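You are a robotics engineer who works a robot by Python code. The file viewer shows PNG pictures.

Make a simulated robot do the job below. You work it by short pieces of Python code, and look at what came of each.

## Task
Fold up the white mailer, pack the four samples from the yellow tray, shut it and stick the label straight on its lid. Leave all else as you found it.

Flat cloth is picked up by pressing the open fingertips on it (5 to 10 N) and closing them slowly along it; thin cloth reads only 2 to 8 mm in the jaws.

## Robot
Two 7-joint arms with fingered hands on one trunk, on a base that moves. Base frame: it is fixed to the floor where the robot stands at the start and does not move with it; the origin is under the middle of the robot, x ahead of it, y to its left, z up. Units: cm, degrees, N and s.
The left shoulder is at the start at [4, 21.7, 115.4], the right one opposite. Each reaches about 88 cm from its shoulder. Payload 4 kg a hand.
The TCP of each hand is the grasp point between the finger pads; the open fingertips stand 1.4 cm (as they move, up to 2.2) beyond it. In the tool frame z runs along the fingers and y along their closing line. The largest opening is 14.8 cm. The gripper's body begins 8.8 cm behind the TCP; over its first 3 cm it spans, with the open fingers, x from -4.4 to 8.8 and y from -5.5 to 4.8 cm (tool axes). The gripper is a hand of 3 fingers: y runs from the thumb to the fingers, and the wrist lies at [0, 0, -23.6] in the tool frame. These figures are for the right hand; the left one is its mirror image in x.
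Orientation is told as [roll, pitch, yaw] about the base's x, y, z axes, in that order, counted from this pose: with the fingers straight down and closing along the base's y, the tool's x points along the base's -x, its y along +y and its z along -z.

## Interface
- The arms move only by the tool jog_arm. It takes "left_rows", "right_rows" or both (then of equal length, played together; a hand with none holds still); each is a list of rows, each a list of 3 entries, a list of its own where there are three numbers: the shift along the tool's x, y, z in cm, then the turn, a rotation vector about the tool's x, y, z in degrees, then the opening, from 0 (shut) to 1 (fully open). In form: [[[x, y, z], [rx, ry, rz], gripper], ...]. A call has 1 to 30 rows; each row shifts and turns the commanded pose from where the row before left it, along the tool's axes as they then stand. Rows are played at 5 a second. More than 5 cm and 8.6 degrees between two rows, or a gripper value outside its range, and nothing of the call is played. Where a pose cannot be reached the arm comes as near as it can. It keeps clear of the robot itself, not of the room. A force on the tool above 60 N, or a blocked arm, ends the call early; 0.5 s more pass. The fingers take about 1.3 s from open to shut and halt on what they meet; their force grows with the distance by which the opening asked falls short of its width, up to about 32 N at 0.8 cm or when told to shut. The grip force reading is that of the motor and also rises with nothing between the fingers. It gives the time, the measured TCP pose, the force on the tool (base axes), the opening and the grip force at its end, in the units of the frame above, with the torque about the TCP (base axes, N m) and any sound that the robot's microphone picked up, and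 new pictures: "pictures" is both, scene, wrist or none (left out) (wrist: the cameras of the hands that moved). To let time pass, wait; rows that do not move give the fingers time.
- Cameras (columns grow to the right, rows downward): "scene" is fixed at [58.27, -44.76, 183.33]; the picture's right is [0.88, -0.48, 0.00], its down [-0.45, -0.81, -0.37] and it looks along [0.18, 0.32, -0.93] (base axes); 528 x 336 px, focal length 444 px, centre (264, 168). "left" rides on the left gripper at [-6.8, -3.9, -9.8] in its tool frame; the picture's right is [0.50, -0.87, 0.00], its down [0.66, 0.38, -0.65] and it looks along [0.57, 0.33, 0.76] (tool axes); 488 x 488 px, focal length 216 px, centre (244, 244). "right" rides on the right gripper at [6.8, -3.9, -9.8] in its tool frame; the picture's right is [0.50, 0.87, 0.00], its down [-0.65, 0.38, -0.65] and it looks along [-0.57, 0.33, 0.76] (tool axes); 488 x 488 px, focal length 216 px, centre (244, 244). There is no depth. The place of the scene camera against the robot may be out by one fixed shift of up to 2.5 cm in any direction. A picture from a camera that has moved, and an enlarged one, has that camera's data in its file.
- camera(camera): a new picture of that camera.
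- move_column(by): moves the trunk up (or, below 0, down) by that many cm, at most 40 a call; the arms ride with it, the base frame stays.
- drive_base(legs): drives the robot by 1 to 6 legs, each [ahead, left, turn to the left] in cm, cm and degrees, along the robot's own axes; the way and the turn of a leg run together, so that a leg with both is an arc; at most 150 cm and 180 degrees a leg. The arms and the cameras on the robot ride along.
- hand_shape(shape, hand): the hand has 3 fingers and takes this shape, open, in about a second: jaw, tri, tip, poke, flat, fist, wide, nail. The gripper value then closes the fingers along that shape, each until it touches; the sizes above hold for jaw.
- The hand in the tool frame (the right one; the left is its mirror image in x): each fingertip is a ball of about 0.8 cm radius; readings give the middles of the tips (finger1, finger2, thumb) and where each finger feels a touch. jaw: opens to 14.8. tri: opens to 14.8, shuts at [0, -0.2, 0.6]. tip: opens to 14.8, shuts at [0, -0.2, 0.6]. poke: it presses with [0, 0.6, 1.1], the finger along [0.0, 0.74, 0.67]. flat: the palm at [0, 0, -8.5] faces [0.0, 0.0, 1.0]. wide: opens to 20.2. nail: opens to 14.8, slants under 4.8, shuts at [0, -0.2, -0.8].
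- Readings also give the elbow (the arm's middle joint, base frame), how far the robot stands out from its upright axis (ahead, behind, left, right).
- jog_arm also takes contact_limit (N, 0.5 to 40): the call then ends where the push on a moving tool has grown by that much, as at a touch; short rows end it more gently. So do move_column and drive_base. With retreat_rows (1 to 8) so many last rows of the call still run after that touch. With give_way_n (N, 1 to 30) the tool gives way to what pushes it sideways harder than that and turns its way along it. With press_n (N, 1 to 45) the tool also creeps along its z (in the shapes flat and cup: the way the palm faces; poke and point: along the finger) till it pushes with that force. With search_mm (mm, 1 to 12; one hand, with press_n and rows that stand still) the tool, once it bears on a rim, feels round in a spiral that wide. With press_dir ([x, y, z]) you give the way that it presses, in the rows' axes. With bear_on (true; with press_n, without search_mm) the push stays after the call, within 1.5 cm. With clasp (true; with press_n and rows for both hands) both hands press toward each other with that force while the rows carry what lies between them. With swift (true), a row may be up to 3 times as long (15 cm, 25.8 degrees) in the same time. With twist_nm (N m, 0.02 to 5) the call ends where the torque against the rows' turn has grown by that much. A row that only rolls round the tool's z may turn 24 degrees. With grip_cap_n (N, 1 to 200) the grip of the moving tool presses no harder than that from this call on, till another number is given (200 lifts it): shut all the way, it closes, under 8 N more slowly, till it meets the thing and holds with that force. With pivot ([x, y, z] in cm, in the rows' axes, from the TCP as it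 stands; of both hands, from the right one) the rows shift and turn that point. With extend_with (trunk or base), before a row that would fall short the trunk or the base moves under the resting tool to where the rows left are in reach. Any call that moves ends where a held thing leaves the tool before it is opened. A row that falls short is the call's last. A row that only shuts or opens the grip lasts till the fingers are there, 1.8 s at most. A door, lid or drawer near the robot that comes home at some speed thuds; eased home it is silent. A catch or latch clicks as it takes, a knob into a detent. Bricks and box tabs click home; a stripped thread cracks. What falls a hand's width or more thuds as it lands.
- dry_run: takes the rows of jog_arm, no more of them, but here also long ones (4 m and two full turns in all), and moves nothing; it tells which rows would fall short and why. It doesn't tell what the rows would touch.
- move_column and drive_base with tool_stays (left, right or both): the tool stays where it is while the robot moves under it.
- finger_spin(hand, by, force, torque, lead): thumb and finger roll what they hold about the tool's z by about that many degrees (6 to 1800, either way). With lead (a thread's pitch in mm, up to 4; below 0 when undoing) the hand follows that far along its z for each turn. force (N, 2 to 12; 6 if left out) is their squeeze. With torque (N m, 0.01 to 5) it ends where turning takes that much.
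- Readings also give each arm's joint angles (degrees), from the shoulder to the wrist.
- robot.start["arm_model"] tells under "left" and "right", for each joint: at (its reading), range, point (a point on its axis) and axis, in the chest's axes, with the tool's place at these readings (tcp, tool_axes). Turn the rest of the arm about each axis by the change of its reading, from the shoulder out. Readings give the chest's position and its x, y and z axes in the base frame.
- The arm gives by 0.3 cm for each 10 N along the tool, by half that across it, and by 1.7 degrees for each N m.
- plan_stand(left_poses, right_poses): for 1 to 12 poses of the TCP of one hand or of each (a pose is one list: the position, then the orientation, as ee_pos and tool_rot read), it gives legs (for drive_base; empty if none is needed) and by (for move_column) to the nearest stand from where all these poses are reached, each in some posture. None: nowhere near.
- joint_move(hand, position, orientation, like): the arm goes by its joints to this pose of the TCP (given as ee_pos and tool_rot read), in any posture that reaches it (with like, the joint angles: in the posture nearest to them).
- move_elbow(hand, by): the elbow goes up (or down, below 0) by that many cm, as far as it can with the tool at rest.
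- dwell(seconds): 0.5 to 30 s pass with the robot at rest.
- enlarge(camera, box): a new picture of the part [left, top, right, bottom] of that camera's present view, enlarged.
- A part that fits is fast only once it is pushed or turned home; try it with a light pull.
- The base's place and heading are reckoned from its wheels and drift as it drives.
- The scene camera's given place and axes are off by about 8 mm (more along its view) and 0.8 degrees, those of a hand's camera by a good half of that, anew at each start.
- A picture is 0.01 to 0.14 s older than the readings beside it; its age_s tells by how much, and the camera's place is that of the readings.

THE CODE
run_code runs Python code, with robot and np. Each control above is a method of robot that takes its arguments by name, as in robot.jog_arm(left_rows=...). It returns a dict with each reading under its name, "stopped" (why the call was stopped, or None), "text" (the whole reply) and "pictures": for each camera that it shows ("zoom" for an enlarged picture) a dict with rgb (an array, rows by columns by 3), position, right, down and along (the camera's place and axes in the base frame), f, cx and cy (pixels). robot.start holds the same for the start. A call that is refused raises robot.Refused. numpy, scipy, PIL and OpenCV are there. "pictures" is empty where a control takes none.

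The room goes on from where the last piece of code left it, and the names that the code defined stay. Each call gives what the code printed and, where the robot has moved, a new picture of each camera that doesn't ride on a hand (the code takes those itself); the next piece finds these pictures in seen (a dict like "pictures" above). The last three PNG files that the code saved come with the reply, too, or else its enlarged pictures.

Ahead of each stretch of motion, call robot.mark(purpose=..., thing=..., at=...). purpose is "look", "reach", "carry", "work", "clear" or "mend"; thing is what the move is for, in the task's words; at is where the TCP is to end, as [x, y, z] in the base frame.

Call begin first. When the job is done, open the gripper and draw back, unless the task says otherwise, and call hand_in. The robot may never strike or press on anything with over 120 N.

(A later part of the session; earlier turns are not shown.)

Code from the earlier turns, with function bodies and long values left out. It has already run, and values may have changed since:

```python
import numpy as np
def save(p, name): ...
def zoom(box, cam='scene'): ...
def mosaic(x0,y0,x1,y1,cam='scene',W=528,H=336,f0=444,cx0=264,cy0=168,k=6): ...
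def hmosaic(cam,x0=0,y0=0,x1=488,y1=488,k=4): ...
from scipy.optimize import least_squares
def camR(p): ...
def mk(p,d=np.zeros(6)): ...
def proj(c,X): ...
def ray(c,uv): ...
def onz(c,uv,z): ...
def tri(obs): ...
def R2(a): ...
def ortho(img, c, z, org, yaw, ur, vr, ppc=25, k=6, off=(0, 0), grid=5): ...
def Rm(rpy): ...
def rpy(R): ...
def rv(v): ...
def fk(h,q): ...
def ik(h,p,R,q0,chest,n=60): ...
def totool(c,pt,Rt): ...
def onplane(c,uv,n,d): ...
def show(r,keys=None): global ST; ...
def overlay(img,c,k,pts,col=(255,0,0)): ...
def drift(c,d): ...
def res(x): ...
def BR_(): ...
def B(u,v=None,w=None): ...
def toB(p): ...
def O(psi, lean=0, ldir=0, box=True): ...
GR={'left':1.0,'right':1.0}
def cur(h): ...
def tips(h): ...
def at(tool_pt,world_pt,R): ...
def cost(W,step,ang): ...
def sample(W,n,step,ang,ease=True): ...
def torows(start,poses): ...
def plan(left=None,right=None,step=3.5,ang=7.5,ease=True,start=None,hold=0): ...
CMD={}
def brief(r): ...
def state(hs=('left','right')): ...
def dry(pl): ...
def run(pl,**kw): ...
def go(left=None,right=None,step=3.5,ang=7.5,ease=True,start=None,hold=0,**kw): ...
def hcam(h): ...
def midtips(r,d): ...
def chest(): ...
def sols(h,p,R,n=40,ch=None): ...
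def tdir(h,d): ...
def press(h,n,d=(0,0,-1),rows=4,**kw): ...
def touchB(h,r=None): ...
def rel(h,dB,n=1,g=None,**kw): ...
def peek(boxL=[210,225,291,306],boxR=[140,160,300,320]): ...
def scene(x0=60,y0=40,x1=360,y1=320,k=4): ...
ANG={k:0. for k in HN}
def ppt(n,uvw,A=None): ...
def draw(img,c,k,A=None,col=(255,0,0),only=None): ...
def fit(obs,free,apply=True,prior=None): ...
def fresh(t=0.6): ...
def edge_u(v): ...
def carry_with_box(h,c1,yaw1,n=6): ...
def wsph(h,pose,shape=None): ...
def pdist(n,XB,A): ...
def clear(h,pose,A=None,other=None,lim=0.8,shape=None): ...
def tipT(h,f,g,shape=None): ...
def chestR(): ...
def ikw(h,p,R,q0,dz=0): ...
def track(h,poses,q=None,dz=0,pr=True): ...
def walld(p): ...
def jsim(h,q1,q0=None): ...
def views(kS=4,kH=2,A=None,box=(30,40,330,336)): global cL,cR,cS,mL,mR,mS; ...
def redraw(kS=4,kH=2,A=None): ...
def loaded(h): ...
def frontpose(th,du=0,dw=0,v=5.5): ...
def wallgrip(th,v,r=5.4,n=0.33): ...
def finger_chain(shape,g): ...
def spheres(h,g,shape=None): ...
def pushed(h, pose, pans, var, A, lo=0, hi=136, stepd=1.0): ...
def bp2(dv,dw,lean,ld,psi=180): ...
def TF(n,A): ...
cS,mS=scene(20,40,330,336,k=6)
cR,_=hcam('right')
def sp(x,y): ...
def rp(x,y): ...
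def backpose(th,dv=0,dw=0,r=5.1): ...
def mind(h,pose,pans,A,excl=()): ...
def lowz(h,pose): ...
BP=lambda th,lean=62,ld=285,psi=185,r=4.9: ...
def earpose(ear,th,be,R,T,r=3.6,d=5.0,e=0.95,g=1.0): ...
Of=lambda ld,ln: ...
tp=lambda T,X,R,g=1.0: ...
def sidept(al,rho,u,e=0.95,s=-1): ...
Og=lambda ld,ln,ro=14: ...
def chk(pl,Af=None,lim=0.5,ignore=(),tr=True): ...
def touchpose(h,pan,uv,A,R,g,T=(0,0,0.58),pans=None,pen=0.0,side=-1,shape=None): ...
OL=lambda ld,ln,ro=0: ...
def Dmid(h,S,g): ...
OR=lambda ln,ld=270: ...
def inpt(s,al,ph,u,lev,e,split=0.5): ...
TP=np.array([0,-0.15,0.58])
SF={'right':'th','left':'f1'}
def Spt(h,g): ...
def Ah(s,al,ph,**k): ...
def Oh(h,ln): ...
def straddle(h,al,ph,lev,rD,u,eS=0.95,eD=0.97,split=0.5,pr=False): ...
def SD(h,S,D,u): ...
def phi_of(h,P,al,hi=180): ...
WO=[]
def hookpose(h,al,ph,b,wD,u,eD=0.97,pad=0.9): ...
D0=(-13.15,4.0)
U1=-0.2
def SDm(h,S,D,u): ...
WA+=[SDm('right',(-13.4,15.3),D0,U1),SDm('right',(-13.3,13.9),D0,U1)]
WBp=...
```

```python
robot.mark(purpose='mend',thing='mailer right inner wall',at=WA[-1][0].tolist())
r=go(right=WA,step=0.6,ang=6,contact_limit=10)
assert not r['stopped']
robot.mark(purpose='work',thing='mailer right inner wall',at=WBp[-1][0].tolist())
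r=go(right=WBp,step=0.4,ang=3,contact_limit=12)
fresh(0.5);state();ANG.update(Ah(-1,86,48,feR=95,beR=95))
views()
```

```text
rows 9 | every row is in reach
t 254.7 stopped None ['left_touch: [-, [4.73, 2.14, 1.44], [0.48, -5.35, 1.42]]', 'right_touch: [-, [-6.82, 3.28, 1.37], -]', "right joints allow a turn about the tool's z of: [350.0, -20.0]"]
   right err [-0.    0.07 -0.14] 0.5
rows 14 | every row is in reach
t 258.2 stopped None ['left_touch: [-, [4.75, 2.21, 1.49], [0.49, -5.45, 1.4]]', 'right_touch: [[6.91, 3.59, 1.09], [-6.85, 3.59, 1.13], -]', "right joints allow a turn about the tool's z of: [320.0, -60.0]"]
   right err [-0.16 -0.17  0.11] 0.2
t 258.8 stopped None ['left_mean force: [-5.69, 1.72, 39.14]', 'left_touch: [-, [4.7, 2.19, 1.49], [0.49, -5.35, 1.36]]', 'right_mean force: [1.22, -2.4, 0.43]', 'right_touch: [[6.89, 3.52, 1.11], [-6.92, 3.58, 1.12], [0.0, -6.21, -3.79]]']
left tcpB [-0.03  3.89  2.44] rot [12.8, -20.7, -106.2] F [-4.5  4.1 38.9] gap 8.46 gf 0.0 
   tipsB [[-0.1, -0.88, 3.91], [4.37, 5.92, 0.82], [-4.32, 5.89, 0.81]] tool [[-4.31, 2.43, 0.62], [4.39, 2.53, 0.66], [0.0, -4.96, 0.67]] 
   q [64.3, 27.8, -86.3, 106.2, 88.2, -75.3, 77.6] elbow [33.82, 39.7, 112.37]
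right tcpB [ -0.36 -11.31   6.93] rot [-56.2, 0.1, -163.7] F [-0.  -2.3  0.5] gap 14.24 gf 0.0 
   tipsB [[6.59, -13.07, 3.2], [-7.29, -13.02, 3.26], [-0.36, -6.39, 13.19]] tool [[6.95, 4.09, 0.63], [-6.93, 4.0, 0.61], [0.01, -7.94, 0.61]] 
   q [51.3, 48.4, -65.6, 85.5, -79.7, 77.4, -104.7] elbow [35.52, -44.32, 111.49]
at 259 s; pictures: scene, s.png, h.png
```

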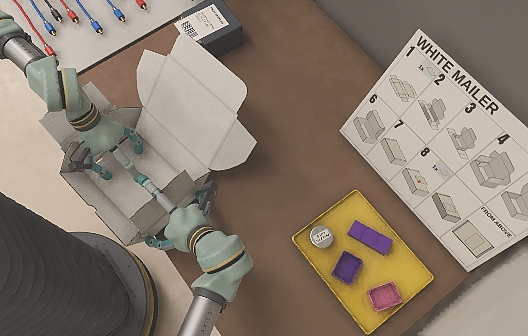

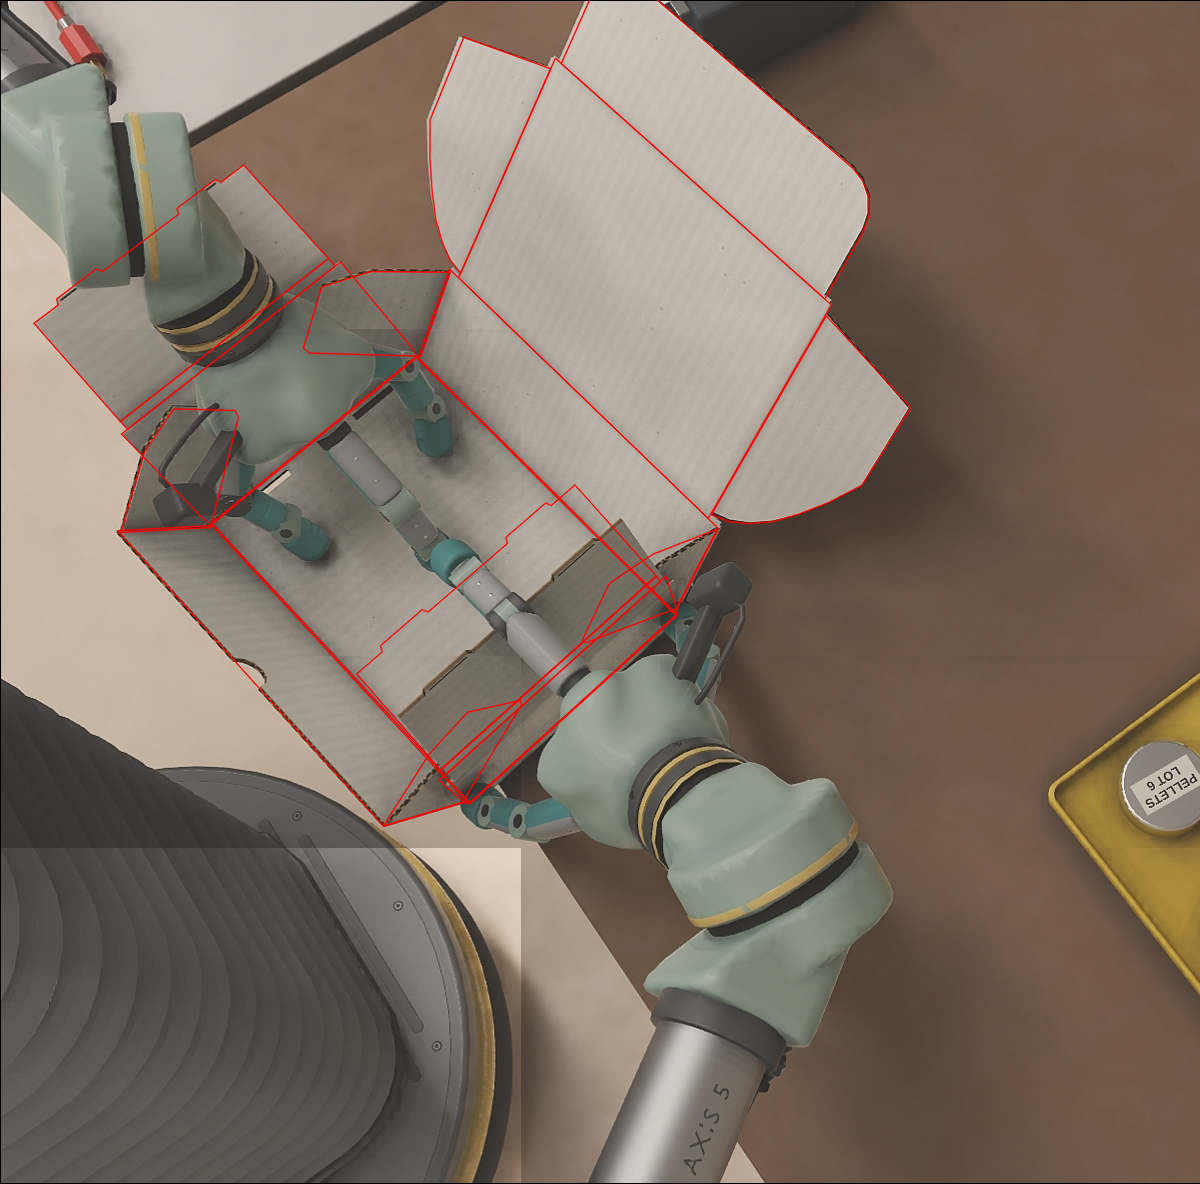

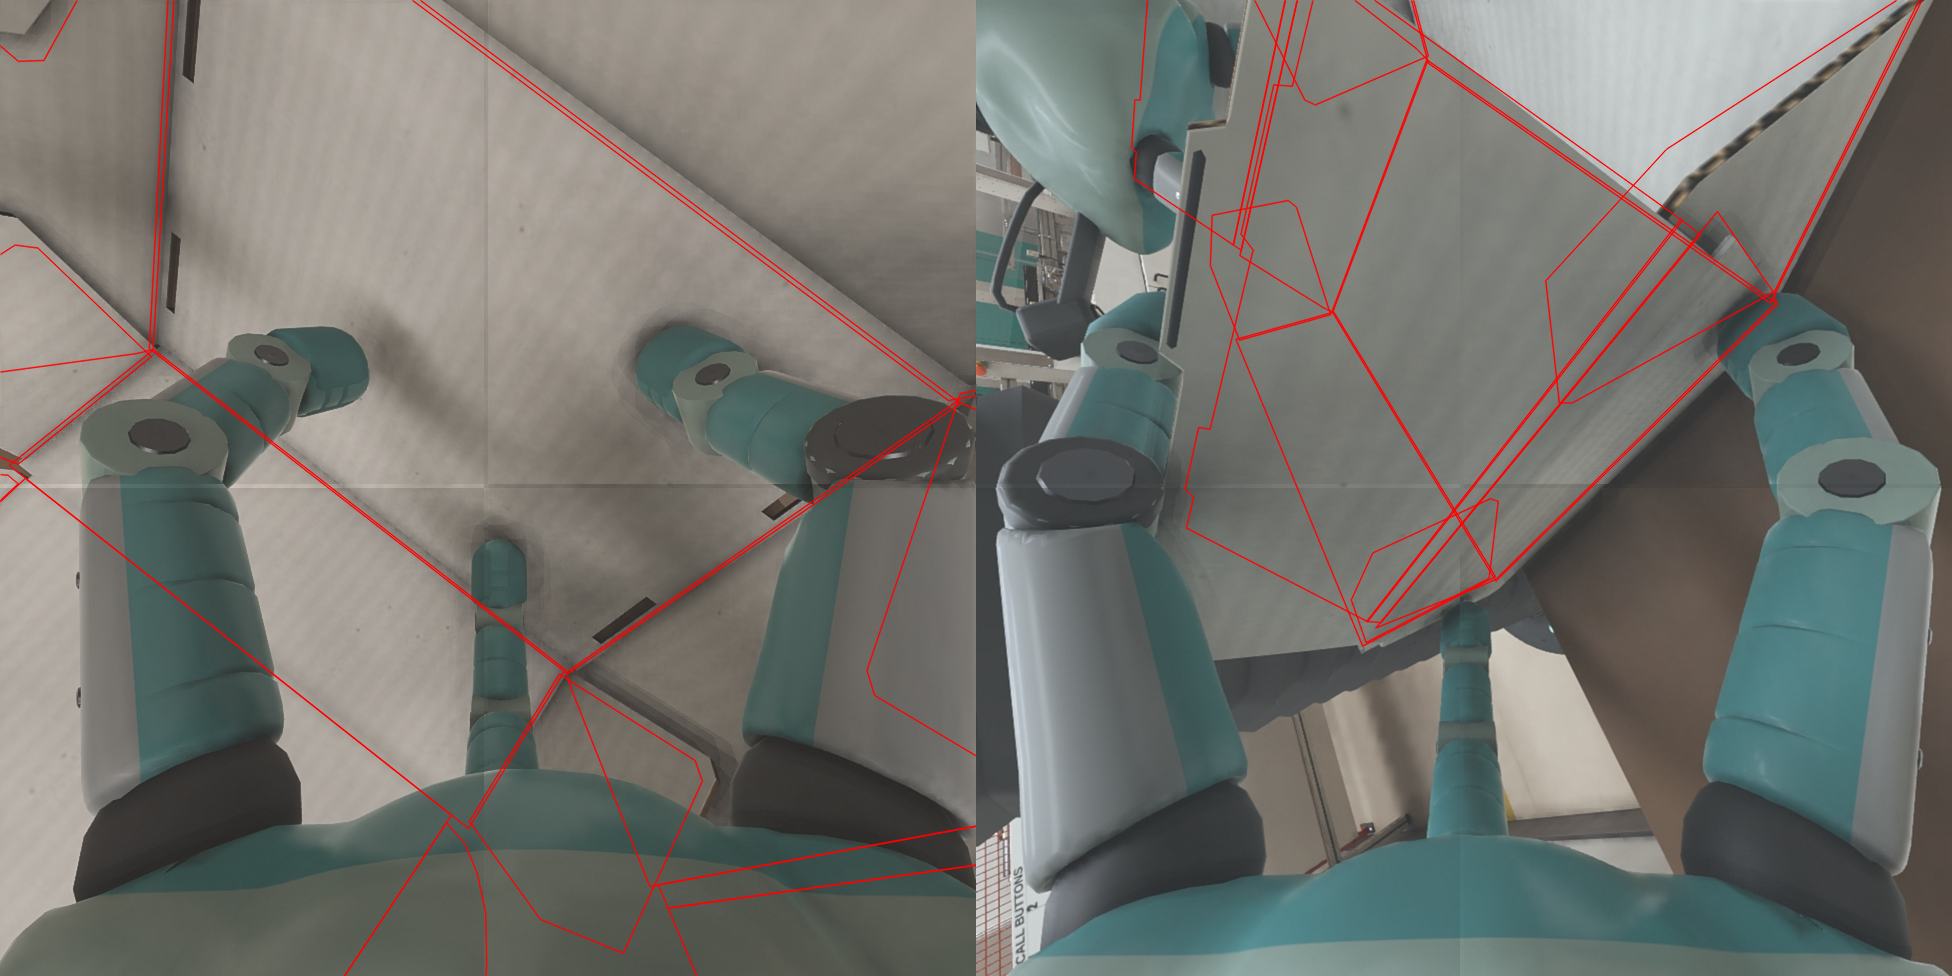

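```python
ANG.update(outR=83,topR=11,inR=11,feR=86,beR=86)
fit([('inR',(7.03,-26.33),cS,(620,520),4),('inR',(-7.03,-26.33),cS,(399,716),4),('outR',(7.75,-18.87),cR,(1729-976,238),2)],['outR','topR','inR'],prior={'topR':(10,4),'inR':(10,4),'outR':(84,2)})
Dm=lambda g:Dmid('right','th',g)
WT=[tp(Dm(0.92),sidept(78,5.0,-0.4),OR(58),0.92),tp(Dm(0.72),sidept(65,7.0,-0.6),OR(51),0.72),tp(Dm(0.45),inpt(-1,55,19,-0.7,3.0,1.0),OR(36),0.45),tp(Dm(0.22),inpt(-1,53,19,-0.7,5.9,1.5),OR(20),0.22)]
for P,al in zip(WT,(78,65,55,53)):print(toB(P[0]).round(1),clear('right',P,Ah(-1,al,19,feR=75,beR=75),cur('left'),lim=1.0))
brk=[(50,26,14),(42,48,-1),(32,70,-13),(21,92,-24),(11,110,-31)]
WK=[tp(TP,inpt(-1,al,ph,-0.7,5.9,0),OR(ln),0.0) for al,ph,ln in brk]
for P,(al,ph,ln) in zip(WK,brk):print(toB(P[0]).round(1),'mis',90-ln-al-ph,clear('right',P,Ah(-1,al,ph,feR=63,beR=63),cur('left'),lim=0.8))
track('right',WT+WK);
```

```text
{'outR': np.float64(82.51), 'topR': np.float64(10.09), 'inR': np.float64(10.06)} res cm [0.08 0.18 0.37]
[ -0.4 -12.1   8.1] f22~feR 0.3o, f12~beR 0.1o, f12~outR -0.0o, th1~inR 0.5i
[ -0.6 -14.    8.6] f22~outR -0.0o, f22~topR -0.0o, f22~inR 0.3o
[ -0.7 -16.4  10. ] f22~inR 0.0o
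[ -0.7 -18.5  11.7] f12~inR 0.5o
[ -0.7 -18.1  11.6] mis 0 f12~inR -0.5o
[ -0.7 -17.4  11.1] mis 1 f12~inR -0.5o
[ -0.7 -16.9  10. ] mis 1 f12~inR -0.5o
[ -0.7 -16.4   8.5] mis 1 f12~inR -0.5o
[ -0.7 -16.1   6.9] mis 0 f22~inR -0.5o
[  52   49  -65   84  -78   80 -107] err 0.0 elbow [ 35 -45 112] wall 18
[  55   52  -67   87  -83   80 -102] err 0.0 elbow [ 35 -46 114] wall 17
[ 65  53 -74  95 -96  84 -90] err 0.0 elbow [ 36 -46 117] wall 16
[  75   52  -81  101 -110   92  -81] err 0.0 elbow [ 38 -46 121] wall 17
[  78   50  -84  103 -116   95  -76] err 0.0 elbow [ 39 -45 122] wall 18
[  84   43  -93  107 -129  104  -67] err 0.0 elbow [ 42 -41 124] wall 21
[  87   36 -100  107 -137  111  -62] err 0.0 elbow [ 44 -37 125] wall 25
[  88   28 -108  105 -144  117  -59] err 0.0 elbow [ 46 -32 125] wall 29
[  88   22 -113  102 -147  120  -57] err 0.0 elbow [ 47 -28 124] wall 33
at 259 s; pictures: none, as the robot has not moved
```

```python
robot.mark(purpose='mend',thing='mailer right inner wall',at=WT[-1][0].tolist())
r=go(right=WT,step=1.1,ang=4.5,contact_limit=10)
state();ANG.update(Ah(-1,51,19,feR=66,beR=65))
views()
```

```text
rows 12 | every row is in reach
t 263.1 stopped None ['left_touch: [-, [4.75, 2.19, 1.53], [0.5, -5.42, 1.42]]', "right joints allow a turn about the tool's z of: [280.0, -90.0]"]
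   right err [0.04 0.26 0.05] 0.3
left tcpB [-0.01  3.89  2.41] rot [13.1, -20.9, -106.1] F [-4.1  1.8 37.1] gap 8.37 gf 0.1 
   tipsB [[-0.07, -0.87, 3.9], [4.38, 5.92, 0.78], [-4.3, 5.86, 0.75]] tool [[-4.31, 2.43, 0.62], [4.39, 2.53, 0.66], [0.0, -4.96, 0.67]] 
   q [64.3, 27.8, -86.3, 106.2, 88.1, -75.2, 77.7] elbow [33.82, 39.7, 112.37]
right tcpB [ -0.66 -18.2   11.72] rot [-20.2, -0.1, -163.5] F [-0.  -0.7 -1. ] gap 3.26 gf 0.1 
   tipsB [[1.31, -19.07, 10.79], [-2.64, -19.15, 10.8], [-0.69, -15.7, 11.93]] tool [[1.97, 1.14, 0.57], [-1.98, 1.21, 0.54], [-0.03, -2.42, 0.67]] 
   q [74.5, 52.4, -79.7, 101.2, -111.2, 92.4, -80.4] elbow [38.28, -45.55, 121.02]
at 263 s; pictures: scene, s.png, h.png
```

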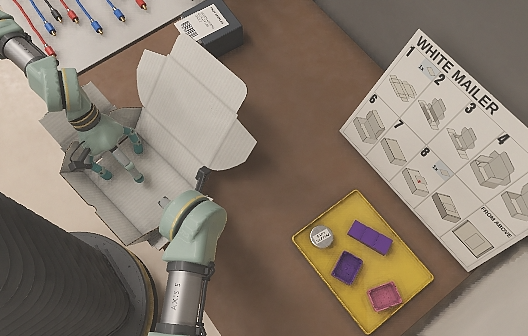

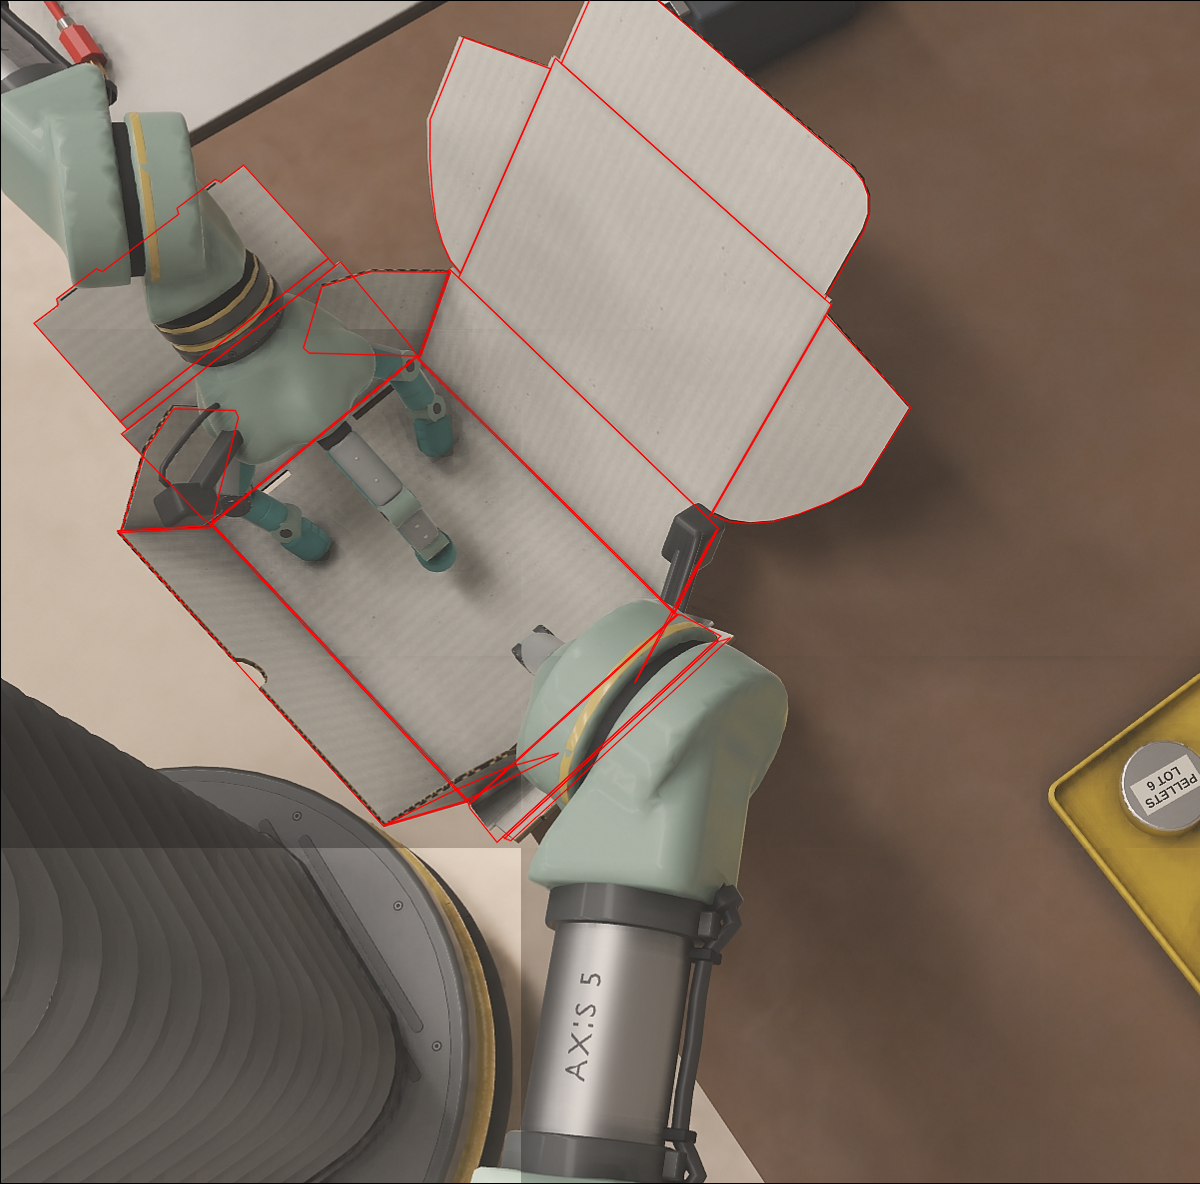

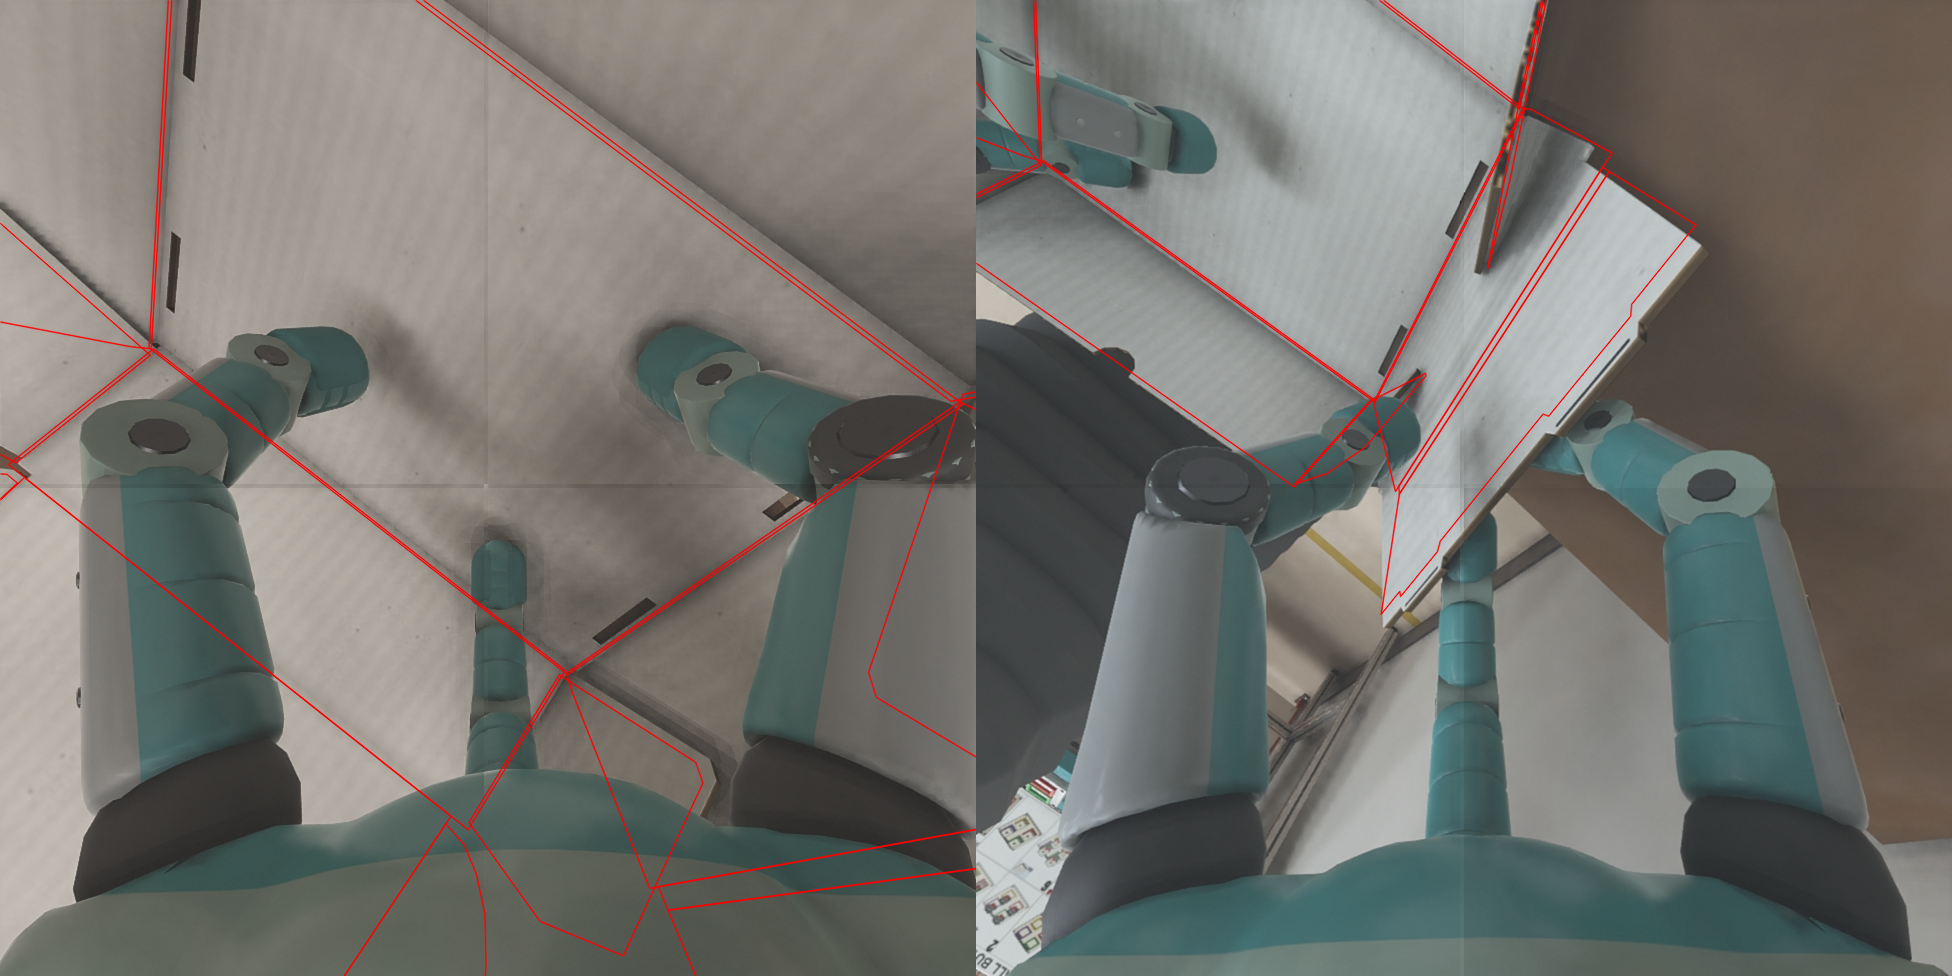

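```python
robot.mark(purpose='work',thing='mailer right inner wall (pre-bend)',at=WK[-1][0].tolist())
r=robot.jog_arm(right_rows=[[[0,0,0],[0,0,0],0.0]],grip_cap_n=28);brief(r);GR['right']=0.0
p,R,_=cur('right');X0=toB(p+R@TP);rho=np.hypot(X0[1]+11.7,X0[2]+0.1)
lev=least_squares(lambda x:[np.hypot(*(inpt(-1,52,18,0,x[0],0)[1:]-[-11.7,-0.1]))-rho],[6]).x[0];print(X0,lev)
WK=[tp(TP,inpt(-1,al,ph,X0[0],lev-0.1,0),OR(ln),0.0) for al,ph,ln in brk]
r=go(right=WK,step=0.8,ang=4.5,contact_limit=22)
fresh(0.5);state();ANG.update(Ah(-1,12,108,feR=64,beR=64))
views()
```

```text
t 264.8 stopped None ['left_mean force: [-4.91, 1.47, 38.1]', 'left_touch: [-, [4.74, 2.23, 1.54], [0.55, -5.32, 1.38]]', 'right_mean force: [0.02, -0.06, 0.32]', 'right_touch: [-, -, [0.01, -0.41, 0.62]]', "right joints allow a turn about the tool's z of: [280.0, -90.0]"]
[ -0.70922865 -17.84383884  11.09198825] 5.745451823454078
rows 14 | every row is in reach
t 268.7 stopped None ['left_touch: [-, [4.61, 2.22, 1.51], [0.57, -5.44, 1.33]]', 'right_touch: [-, -, [0.0, -0.39, 0.51]]', "right joints allow a turn about the tool's z of: [240.0, -130.0]"]
   right err [0.11 0.07 0.08] 0.2
t 269.2 stopped None ['left_mean force: [-3.53, 0.68, 38.33]', 'left_touch: [-, [4.68, 2.27, 1.52], [0.5, -5.41, 1.37]]', 'right_mean force: [-1.72, -1.87, 2.06]', 'right_touch: [-, -, [0.01, -0.25, 0.42]]']
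left tcpB [-0.01  3.89  2.43] rot [12.8, -21.1, -106.2] F [-2.9  1.2 38.4] gap 8.42 gf 0.0 
   tipsB [[-0.08, -0.87, 3.92], [4.38, 5.9, 0.78], [-4.3, 5.88, 0.8]] tool [[-4.31, 2.43, 0.62], [4.39, 2.53, 0.66], [0.0, -4.96, 0.67]] 
   q [64.3, 27.8, -86.3, 106.0, 88.3, -75.1, 77.4] elbow [33.82, 39.7, 112.37]
right tcpB [ -0.61 -16.11   6.77] rot [31.2, 0.1, -163.7] F [-2.5 -0.3  2.7] gap 0.14 gf 28.0 
   tipsB [[-0.12, -16.88, 6.48], [-1.08, -16.79, 6.61], [-0.61, -15.67, 5.92]] tool [[0.49, 0.51, 0.65], [-0.47, 0.5, 0.5], [0.0, -0.82, 0.5]] 
   q [87.9, 22.3, -113.1, 102.5, -147.2, 120.1, -56.4] elbow [47.09, -28.25, 124.49]
at 269 s; pictures: scene, s.png, h.png
```

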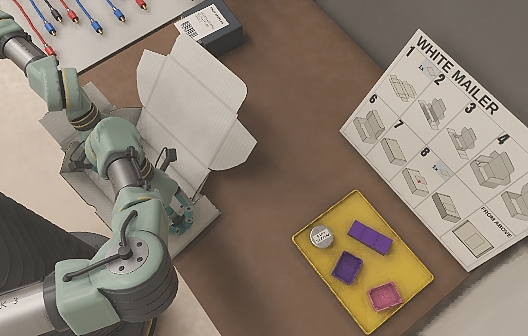

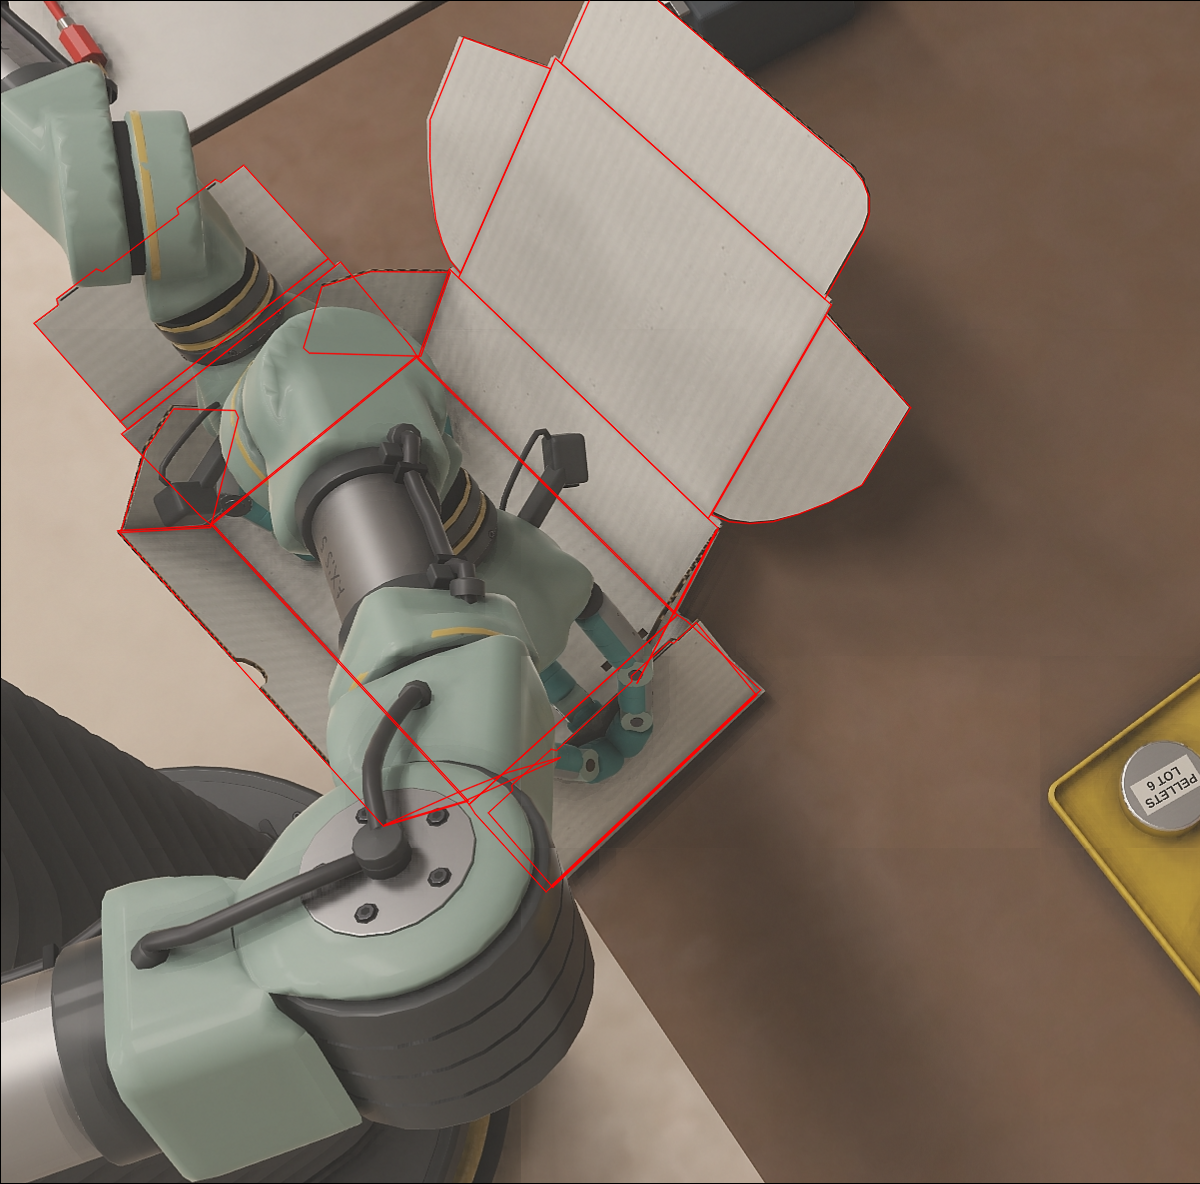

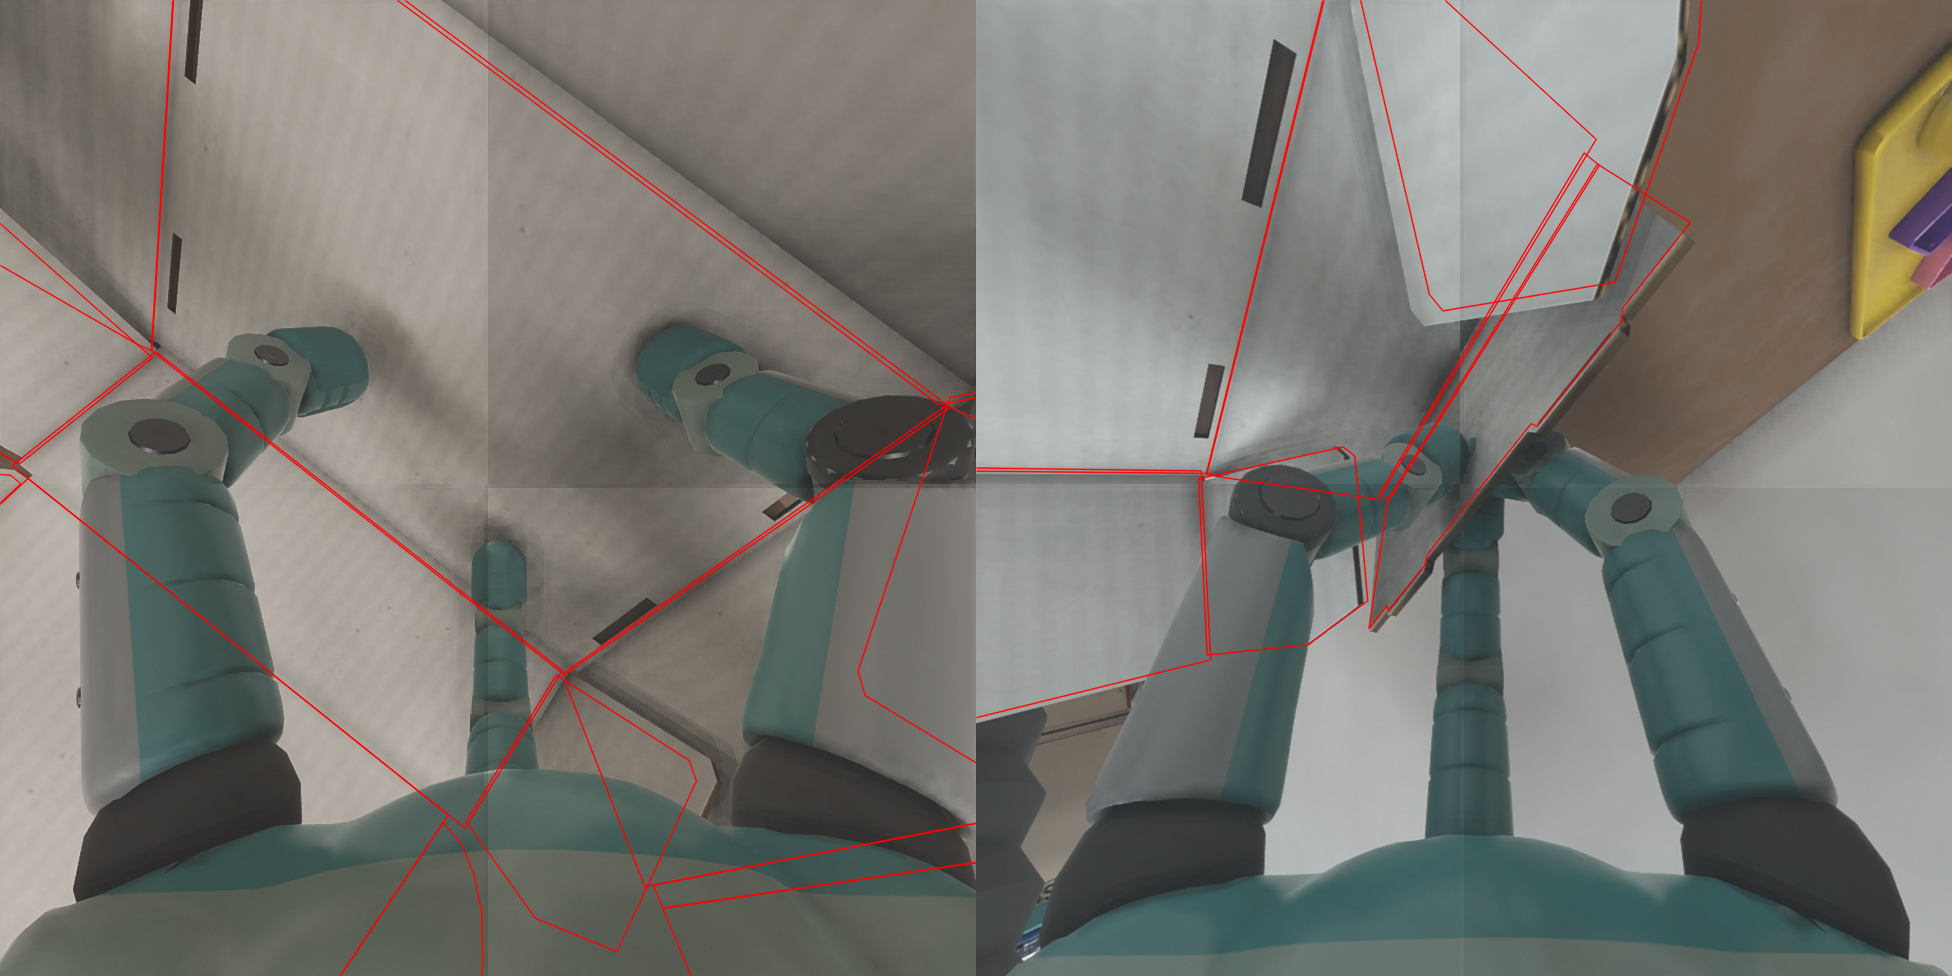

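```python
WK2=[tp(TP,inpt(-1,al,ph,X0[0],lev,0),OR(ln),0.0) for al,ph,ln in [(22,84,-16),(34,60,-4)]]
WQ=[tp(TP,inpt(-1,36,55,X0[0],lev+0.2,0.3),OR(2),0.2),tp(TP,inpt(-1,36,52,X0[0],8.2,0.9),OR(20),0.32),tp(Spt('right',0.44),(-0.7,-18.6,14.3),OR(42),0.44),tp(Spt('right',0.52),(-0.7,-20.3,11.6),OR(56),0.52)]
A=Ah(-1,36,52,feR=63,beR=63)
pl=plan(right=WK2+WQ,step=1.6,ang=7,start={'right':CMD['right']})
for P in pl['right'][1][5:]:print(toB(P[0]).round(1),round(P[2],2),clear('right',P,A,lim=0.8),'|',clear('right',P,Ah(-1,33,46),lim=0.3),'|',clear('right',P,Ah(-1,40,58),lim=0.3))
dry(pl)
```

```text
[ -0.7 -18.3  10.7] 0.21 f12~inR 0.4o | f12~inR -0.8o | th2~inR -0.3i
[ -0.7 -18.7  11.8] 0.26  | f22~inR -0.5o | th2~inR -0.5i
[ -0.7 -19.1  12.6] 0.3  | f22~inR -0.0o | th2~inR 0.2i
[ -0.7 -19.7  12.7] 0.34  |  | 
[ -0.7 -20.6  12.5] 0.38  |  | 
[ -0.7 -21.6  12.2] 0.42  |  | 
[ -0.7 -22.2  11.8] 0.45  |  | 
[ -0.7 -22.8  10.4] 0.48  |  | 
[ -0.7 -23.2   8.9] 0.51  |  | 
[ -0.7 -23.4   8.1] 0.52  | th2~inR 0.1o | 
rows 15 | every row is in reach
at 269 s; pictures: scene
```

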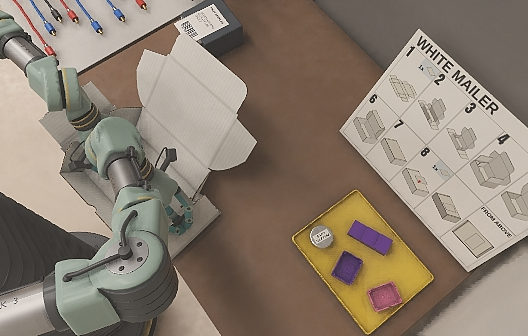

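```python
robot.mark(purpose='reach',thing='mailer right inner wall (outer face)',at=WQ[-1][0].tolist())
r=run(pl)
state();ANG.update(A)
views()
```

```text
t 272.8 stopped None ['left_touch: [-, [4.64, 2.18, 1.49], [0.43, -5.39, 1.37]]', "right joints allow a turn about the tool's z of: [310.0, -40.0]"]
   right err [0.1  0.1  0.18] 0.2
left tcpB [0.01 3.88 2.44] rot [12.8, -20.8, -106.1] F [-3.7  2.6 38.3] gap 8.42 gf 0.1 
   tipsB [[-0.06, -0.88, 3.91], [4.4, 5.91, 0.81], [-4.28, 5.87, 0.81]] tool [[-4.31, 2.43, 0.62], [4.39, 2.53, 0.66], [0.0, -4.96, 0.67]] 
   q [64.4, 27.8, -86.3, 106.0, 88.5, -75.3, 77.4] elbow [33.82, 39.7, 112.37]
right tcpB [ -0.6  -23.25   8.28] rot [-56.2, 0.0, -163.6] F [-0.2  0.5  0. ] gap 7.67 gf 0.0 
   tipsB [[3.35, -23.97, 6.09], [-4.58, -24.08, 6.06], [-0.63, -20.17, 11.86]] tool [[3.95, 2.22, 0.62], [-3.98, 2.31, 0.55], [-0.03, -4.69, 0.57]] 
   q [58.2, 54.5, -71.9, 68.9, -74.7, 94.1, -127.8] elbow [34.94, -46.63, 115.43]
at 273 s; pictures: scene, s.png, h.png
```

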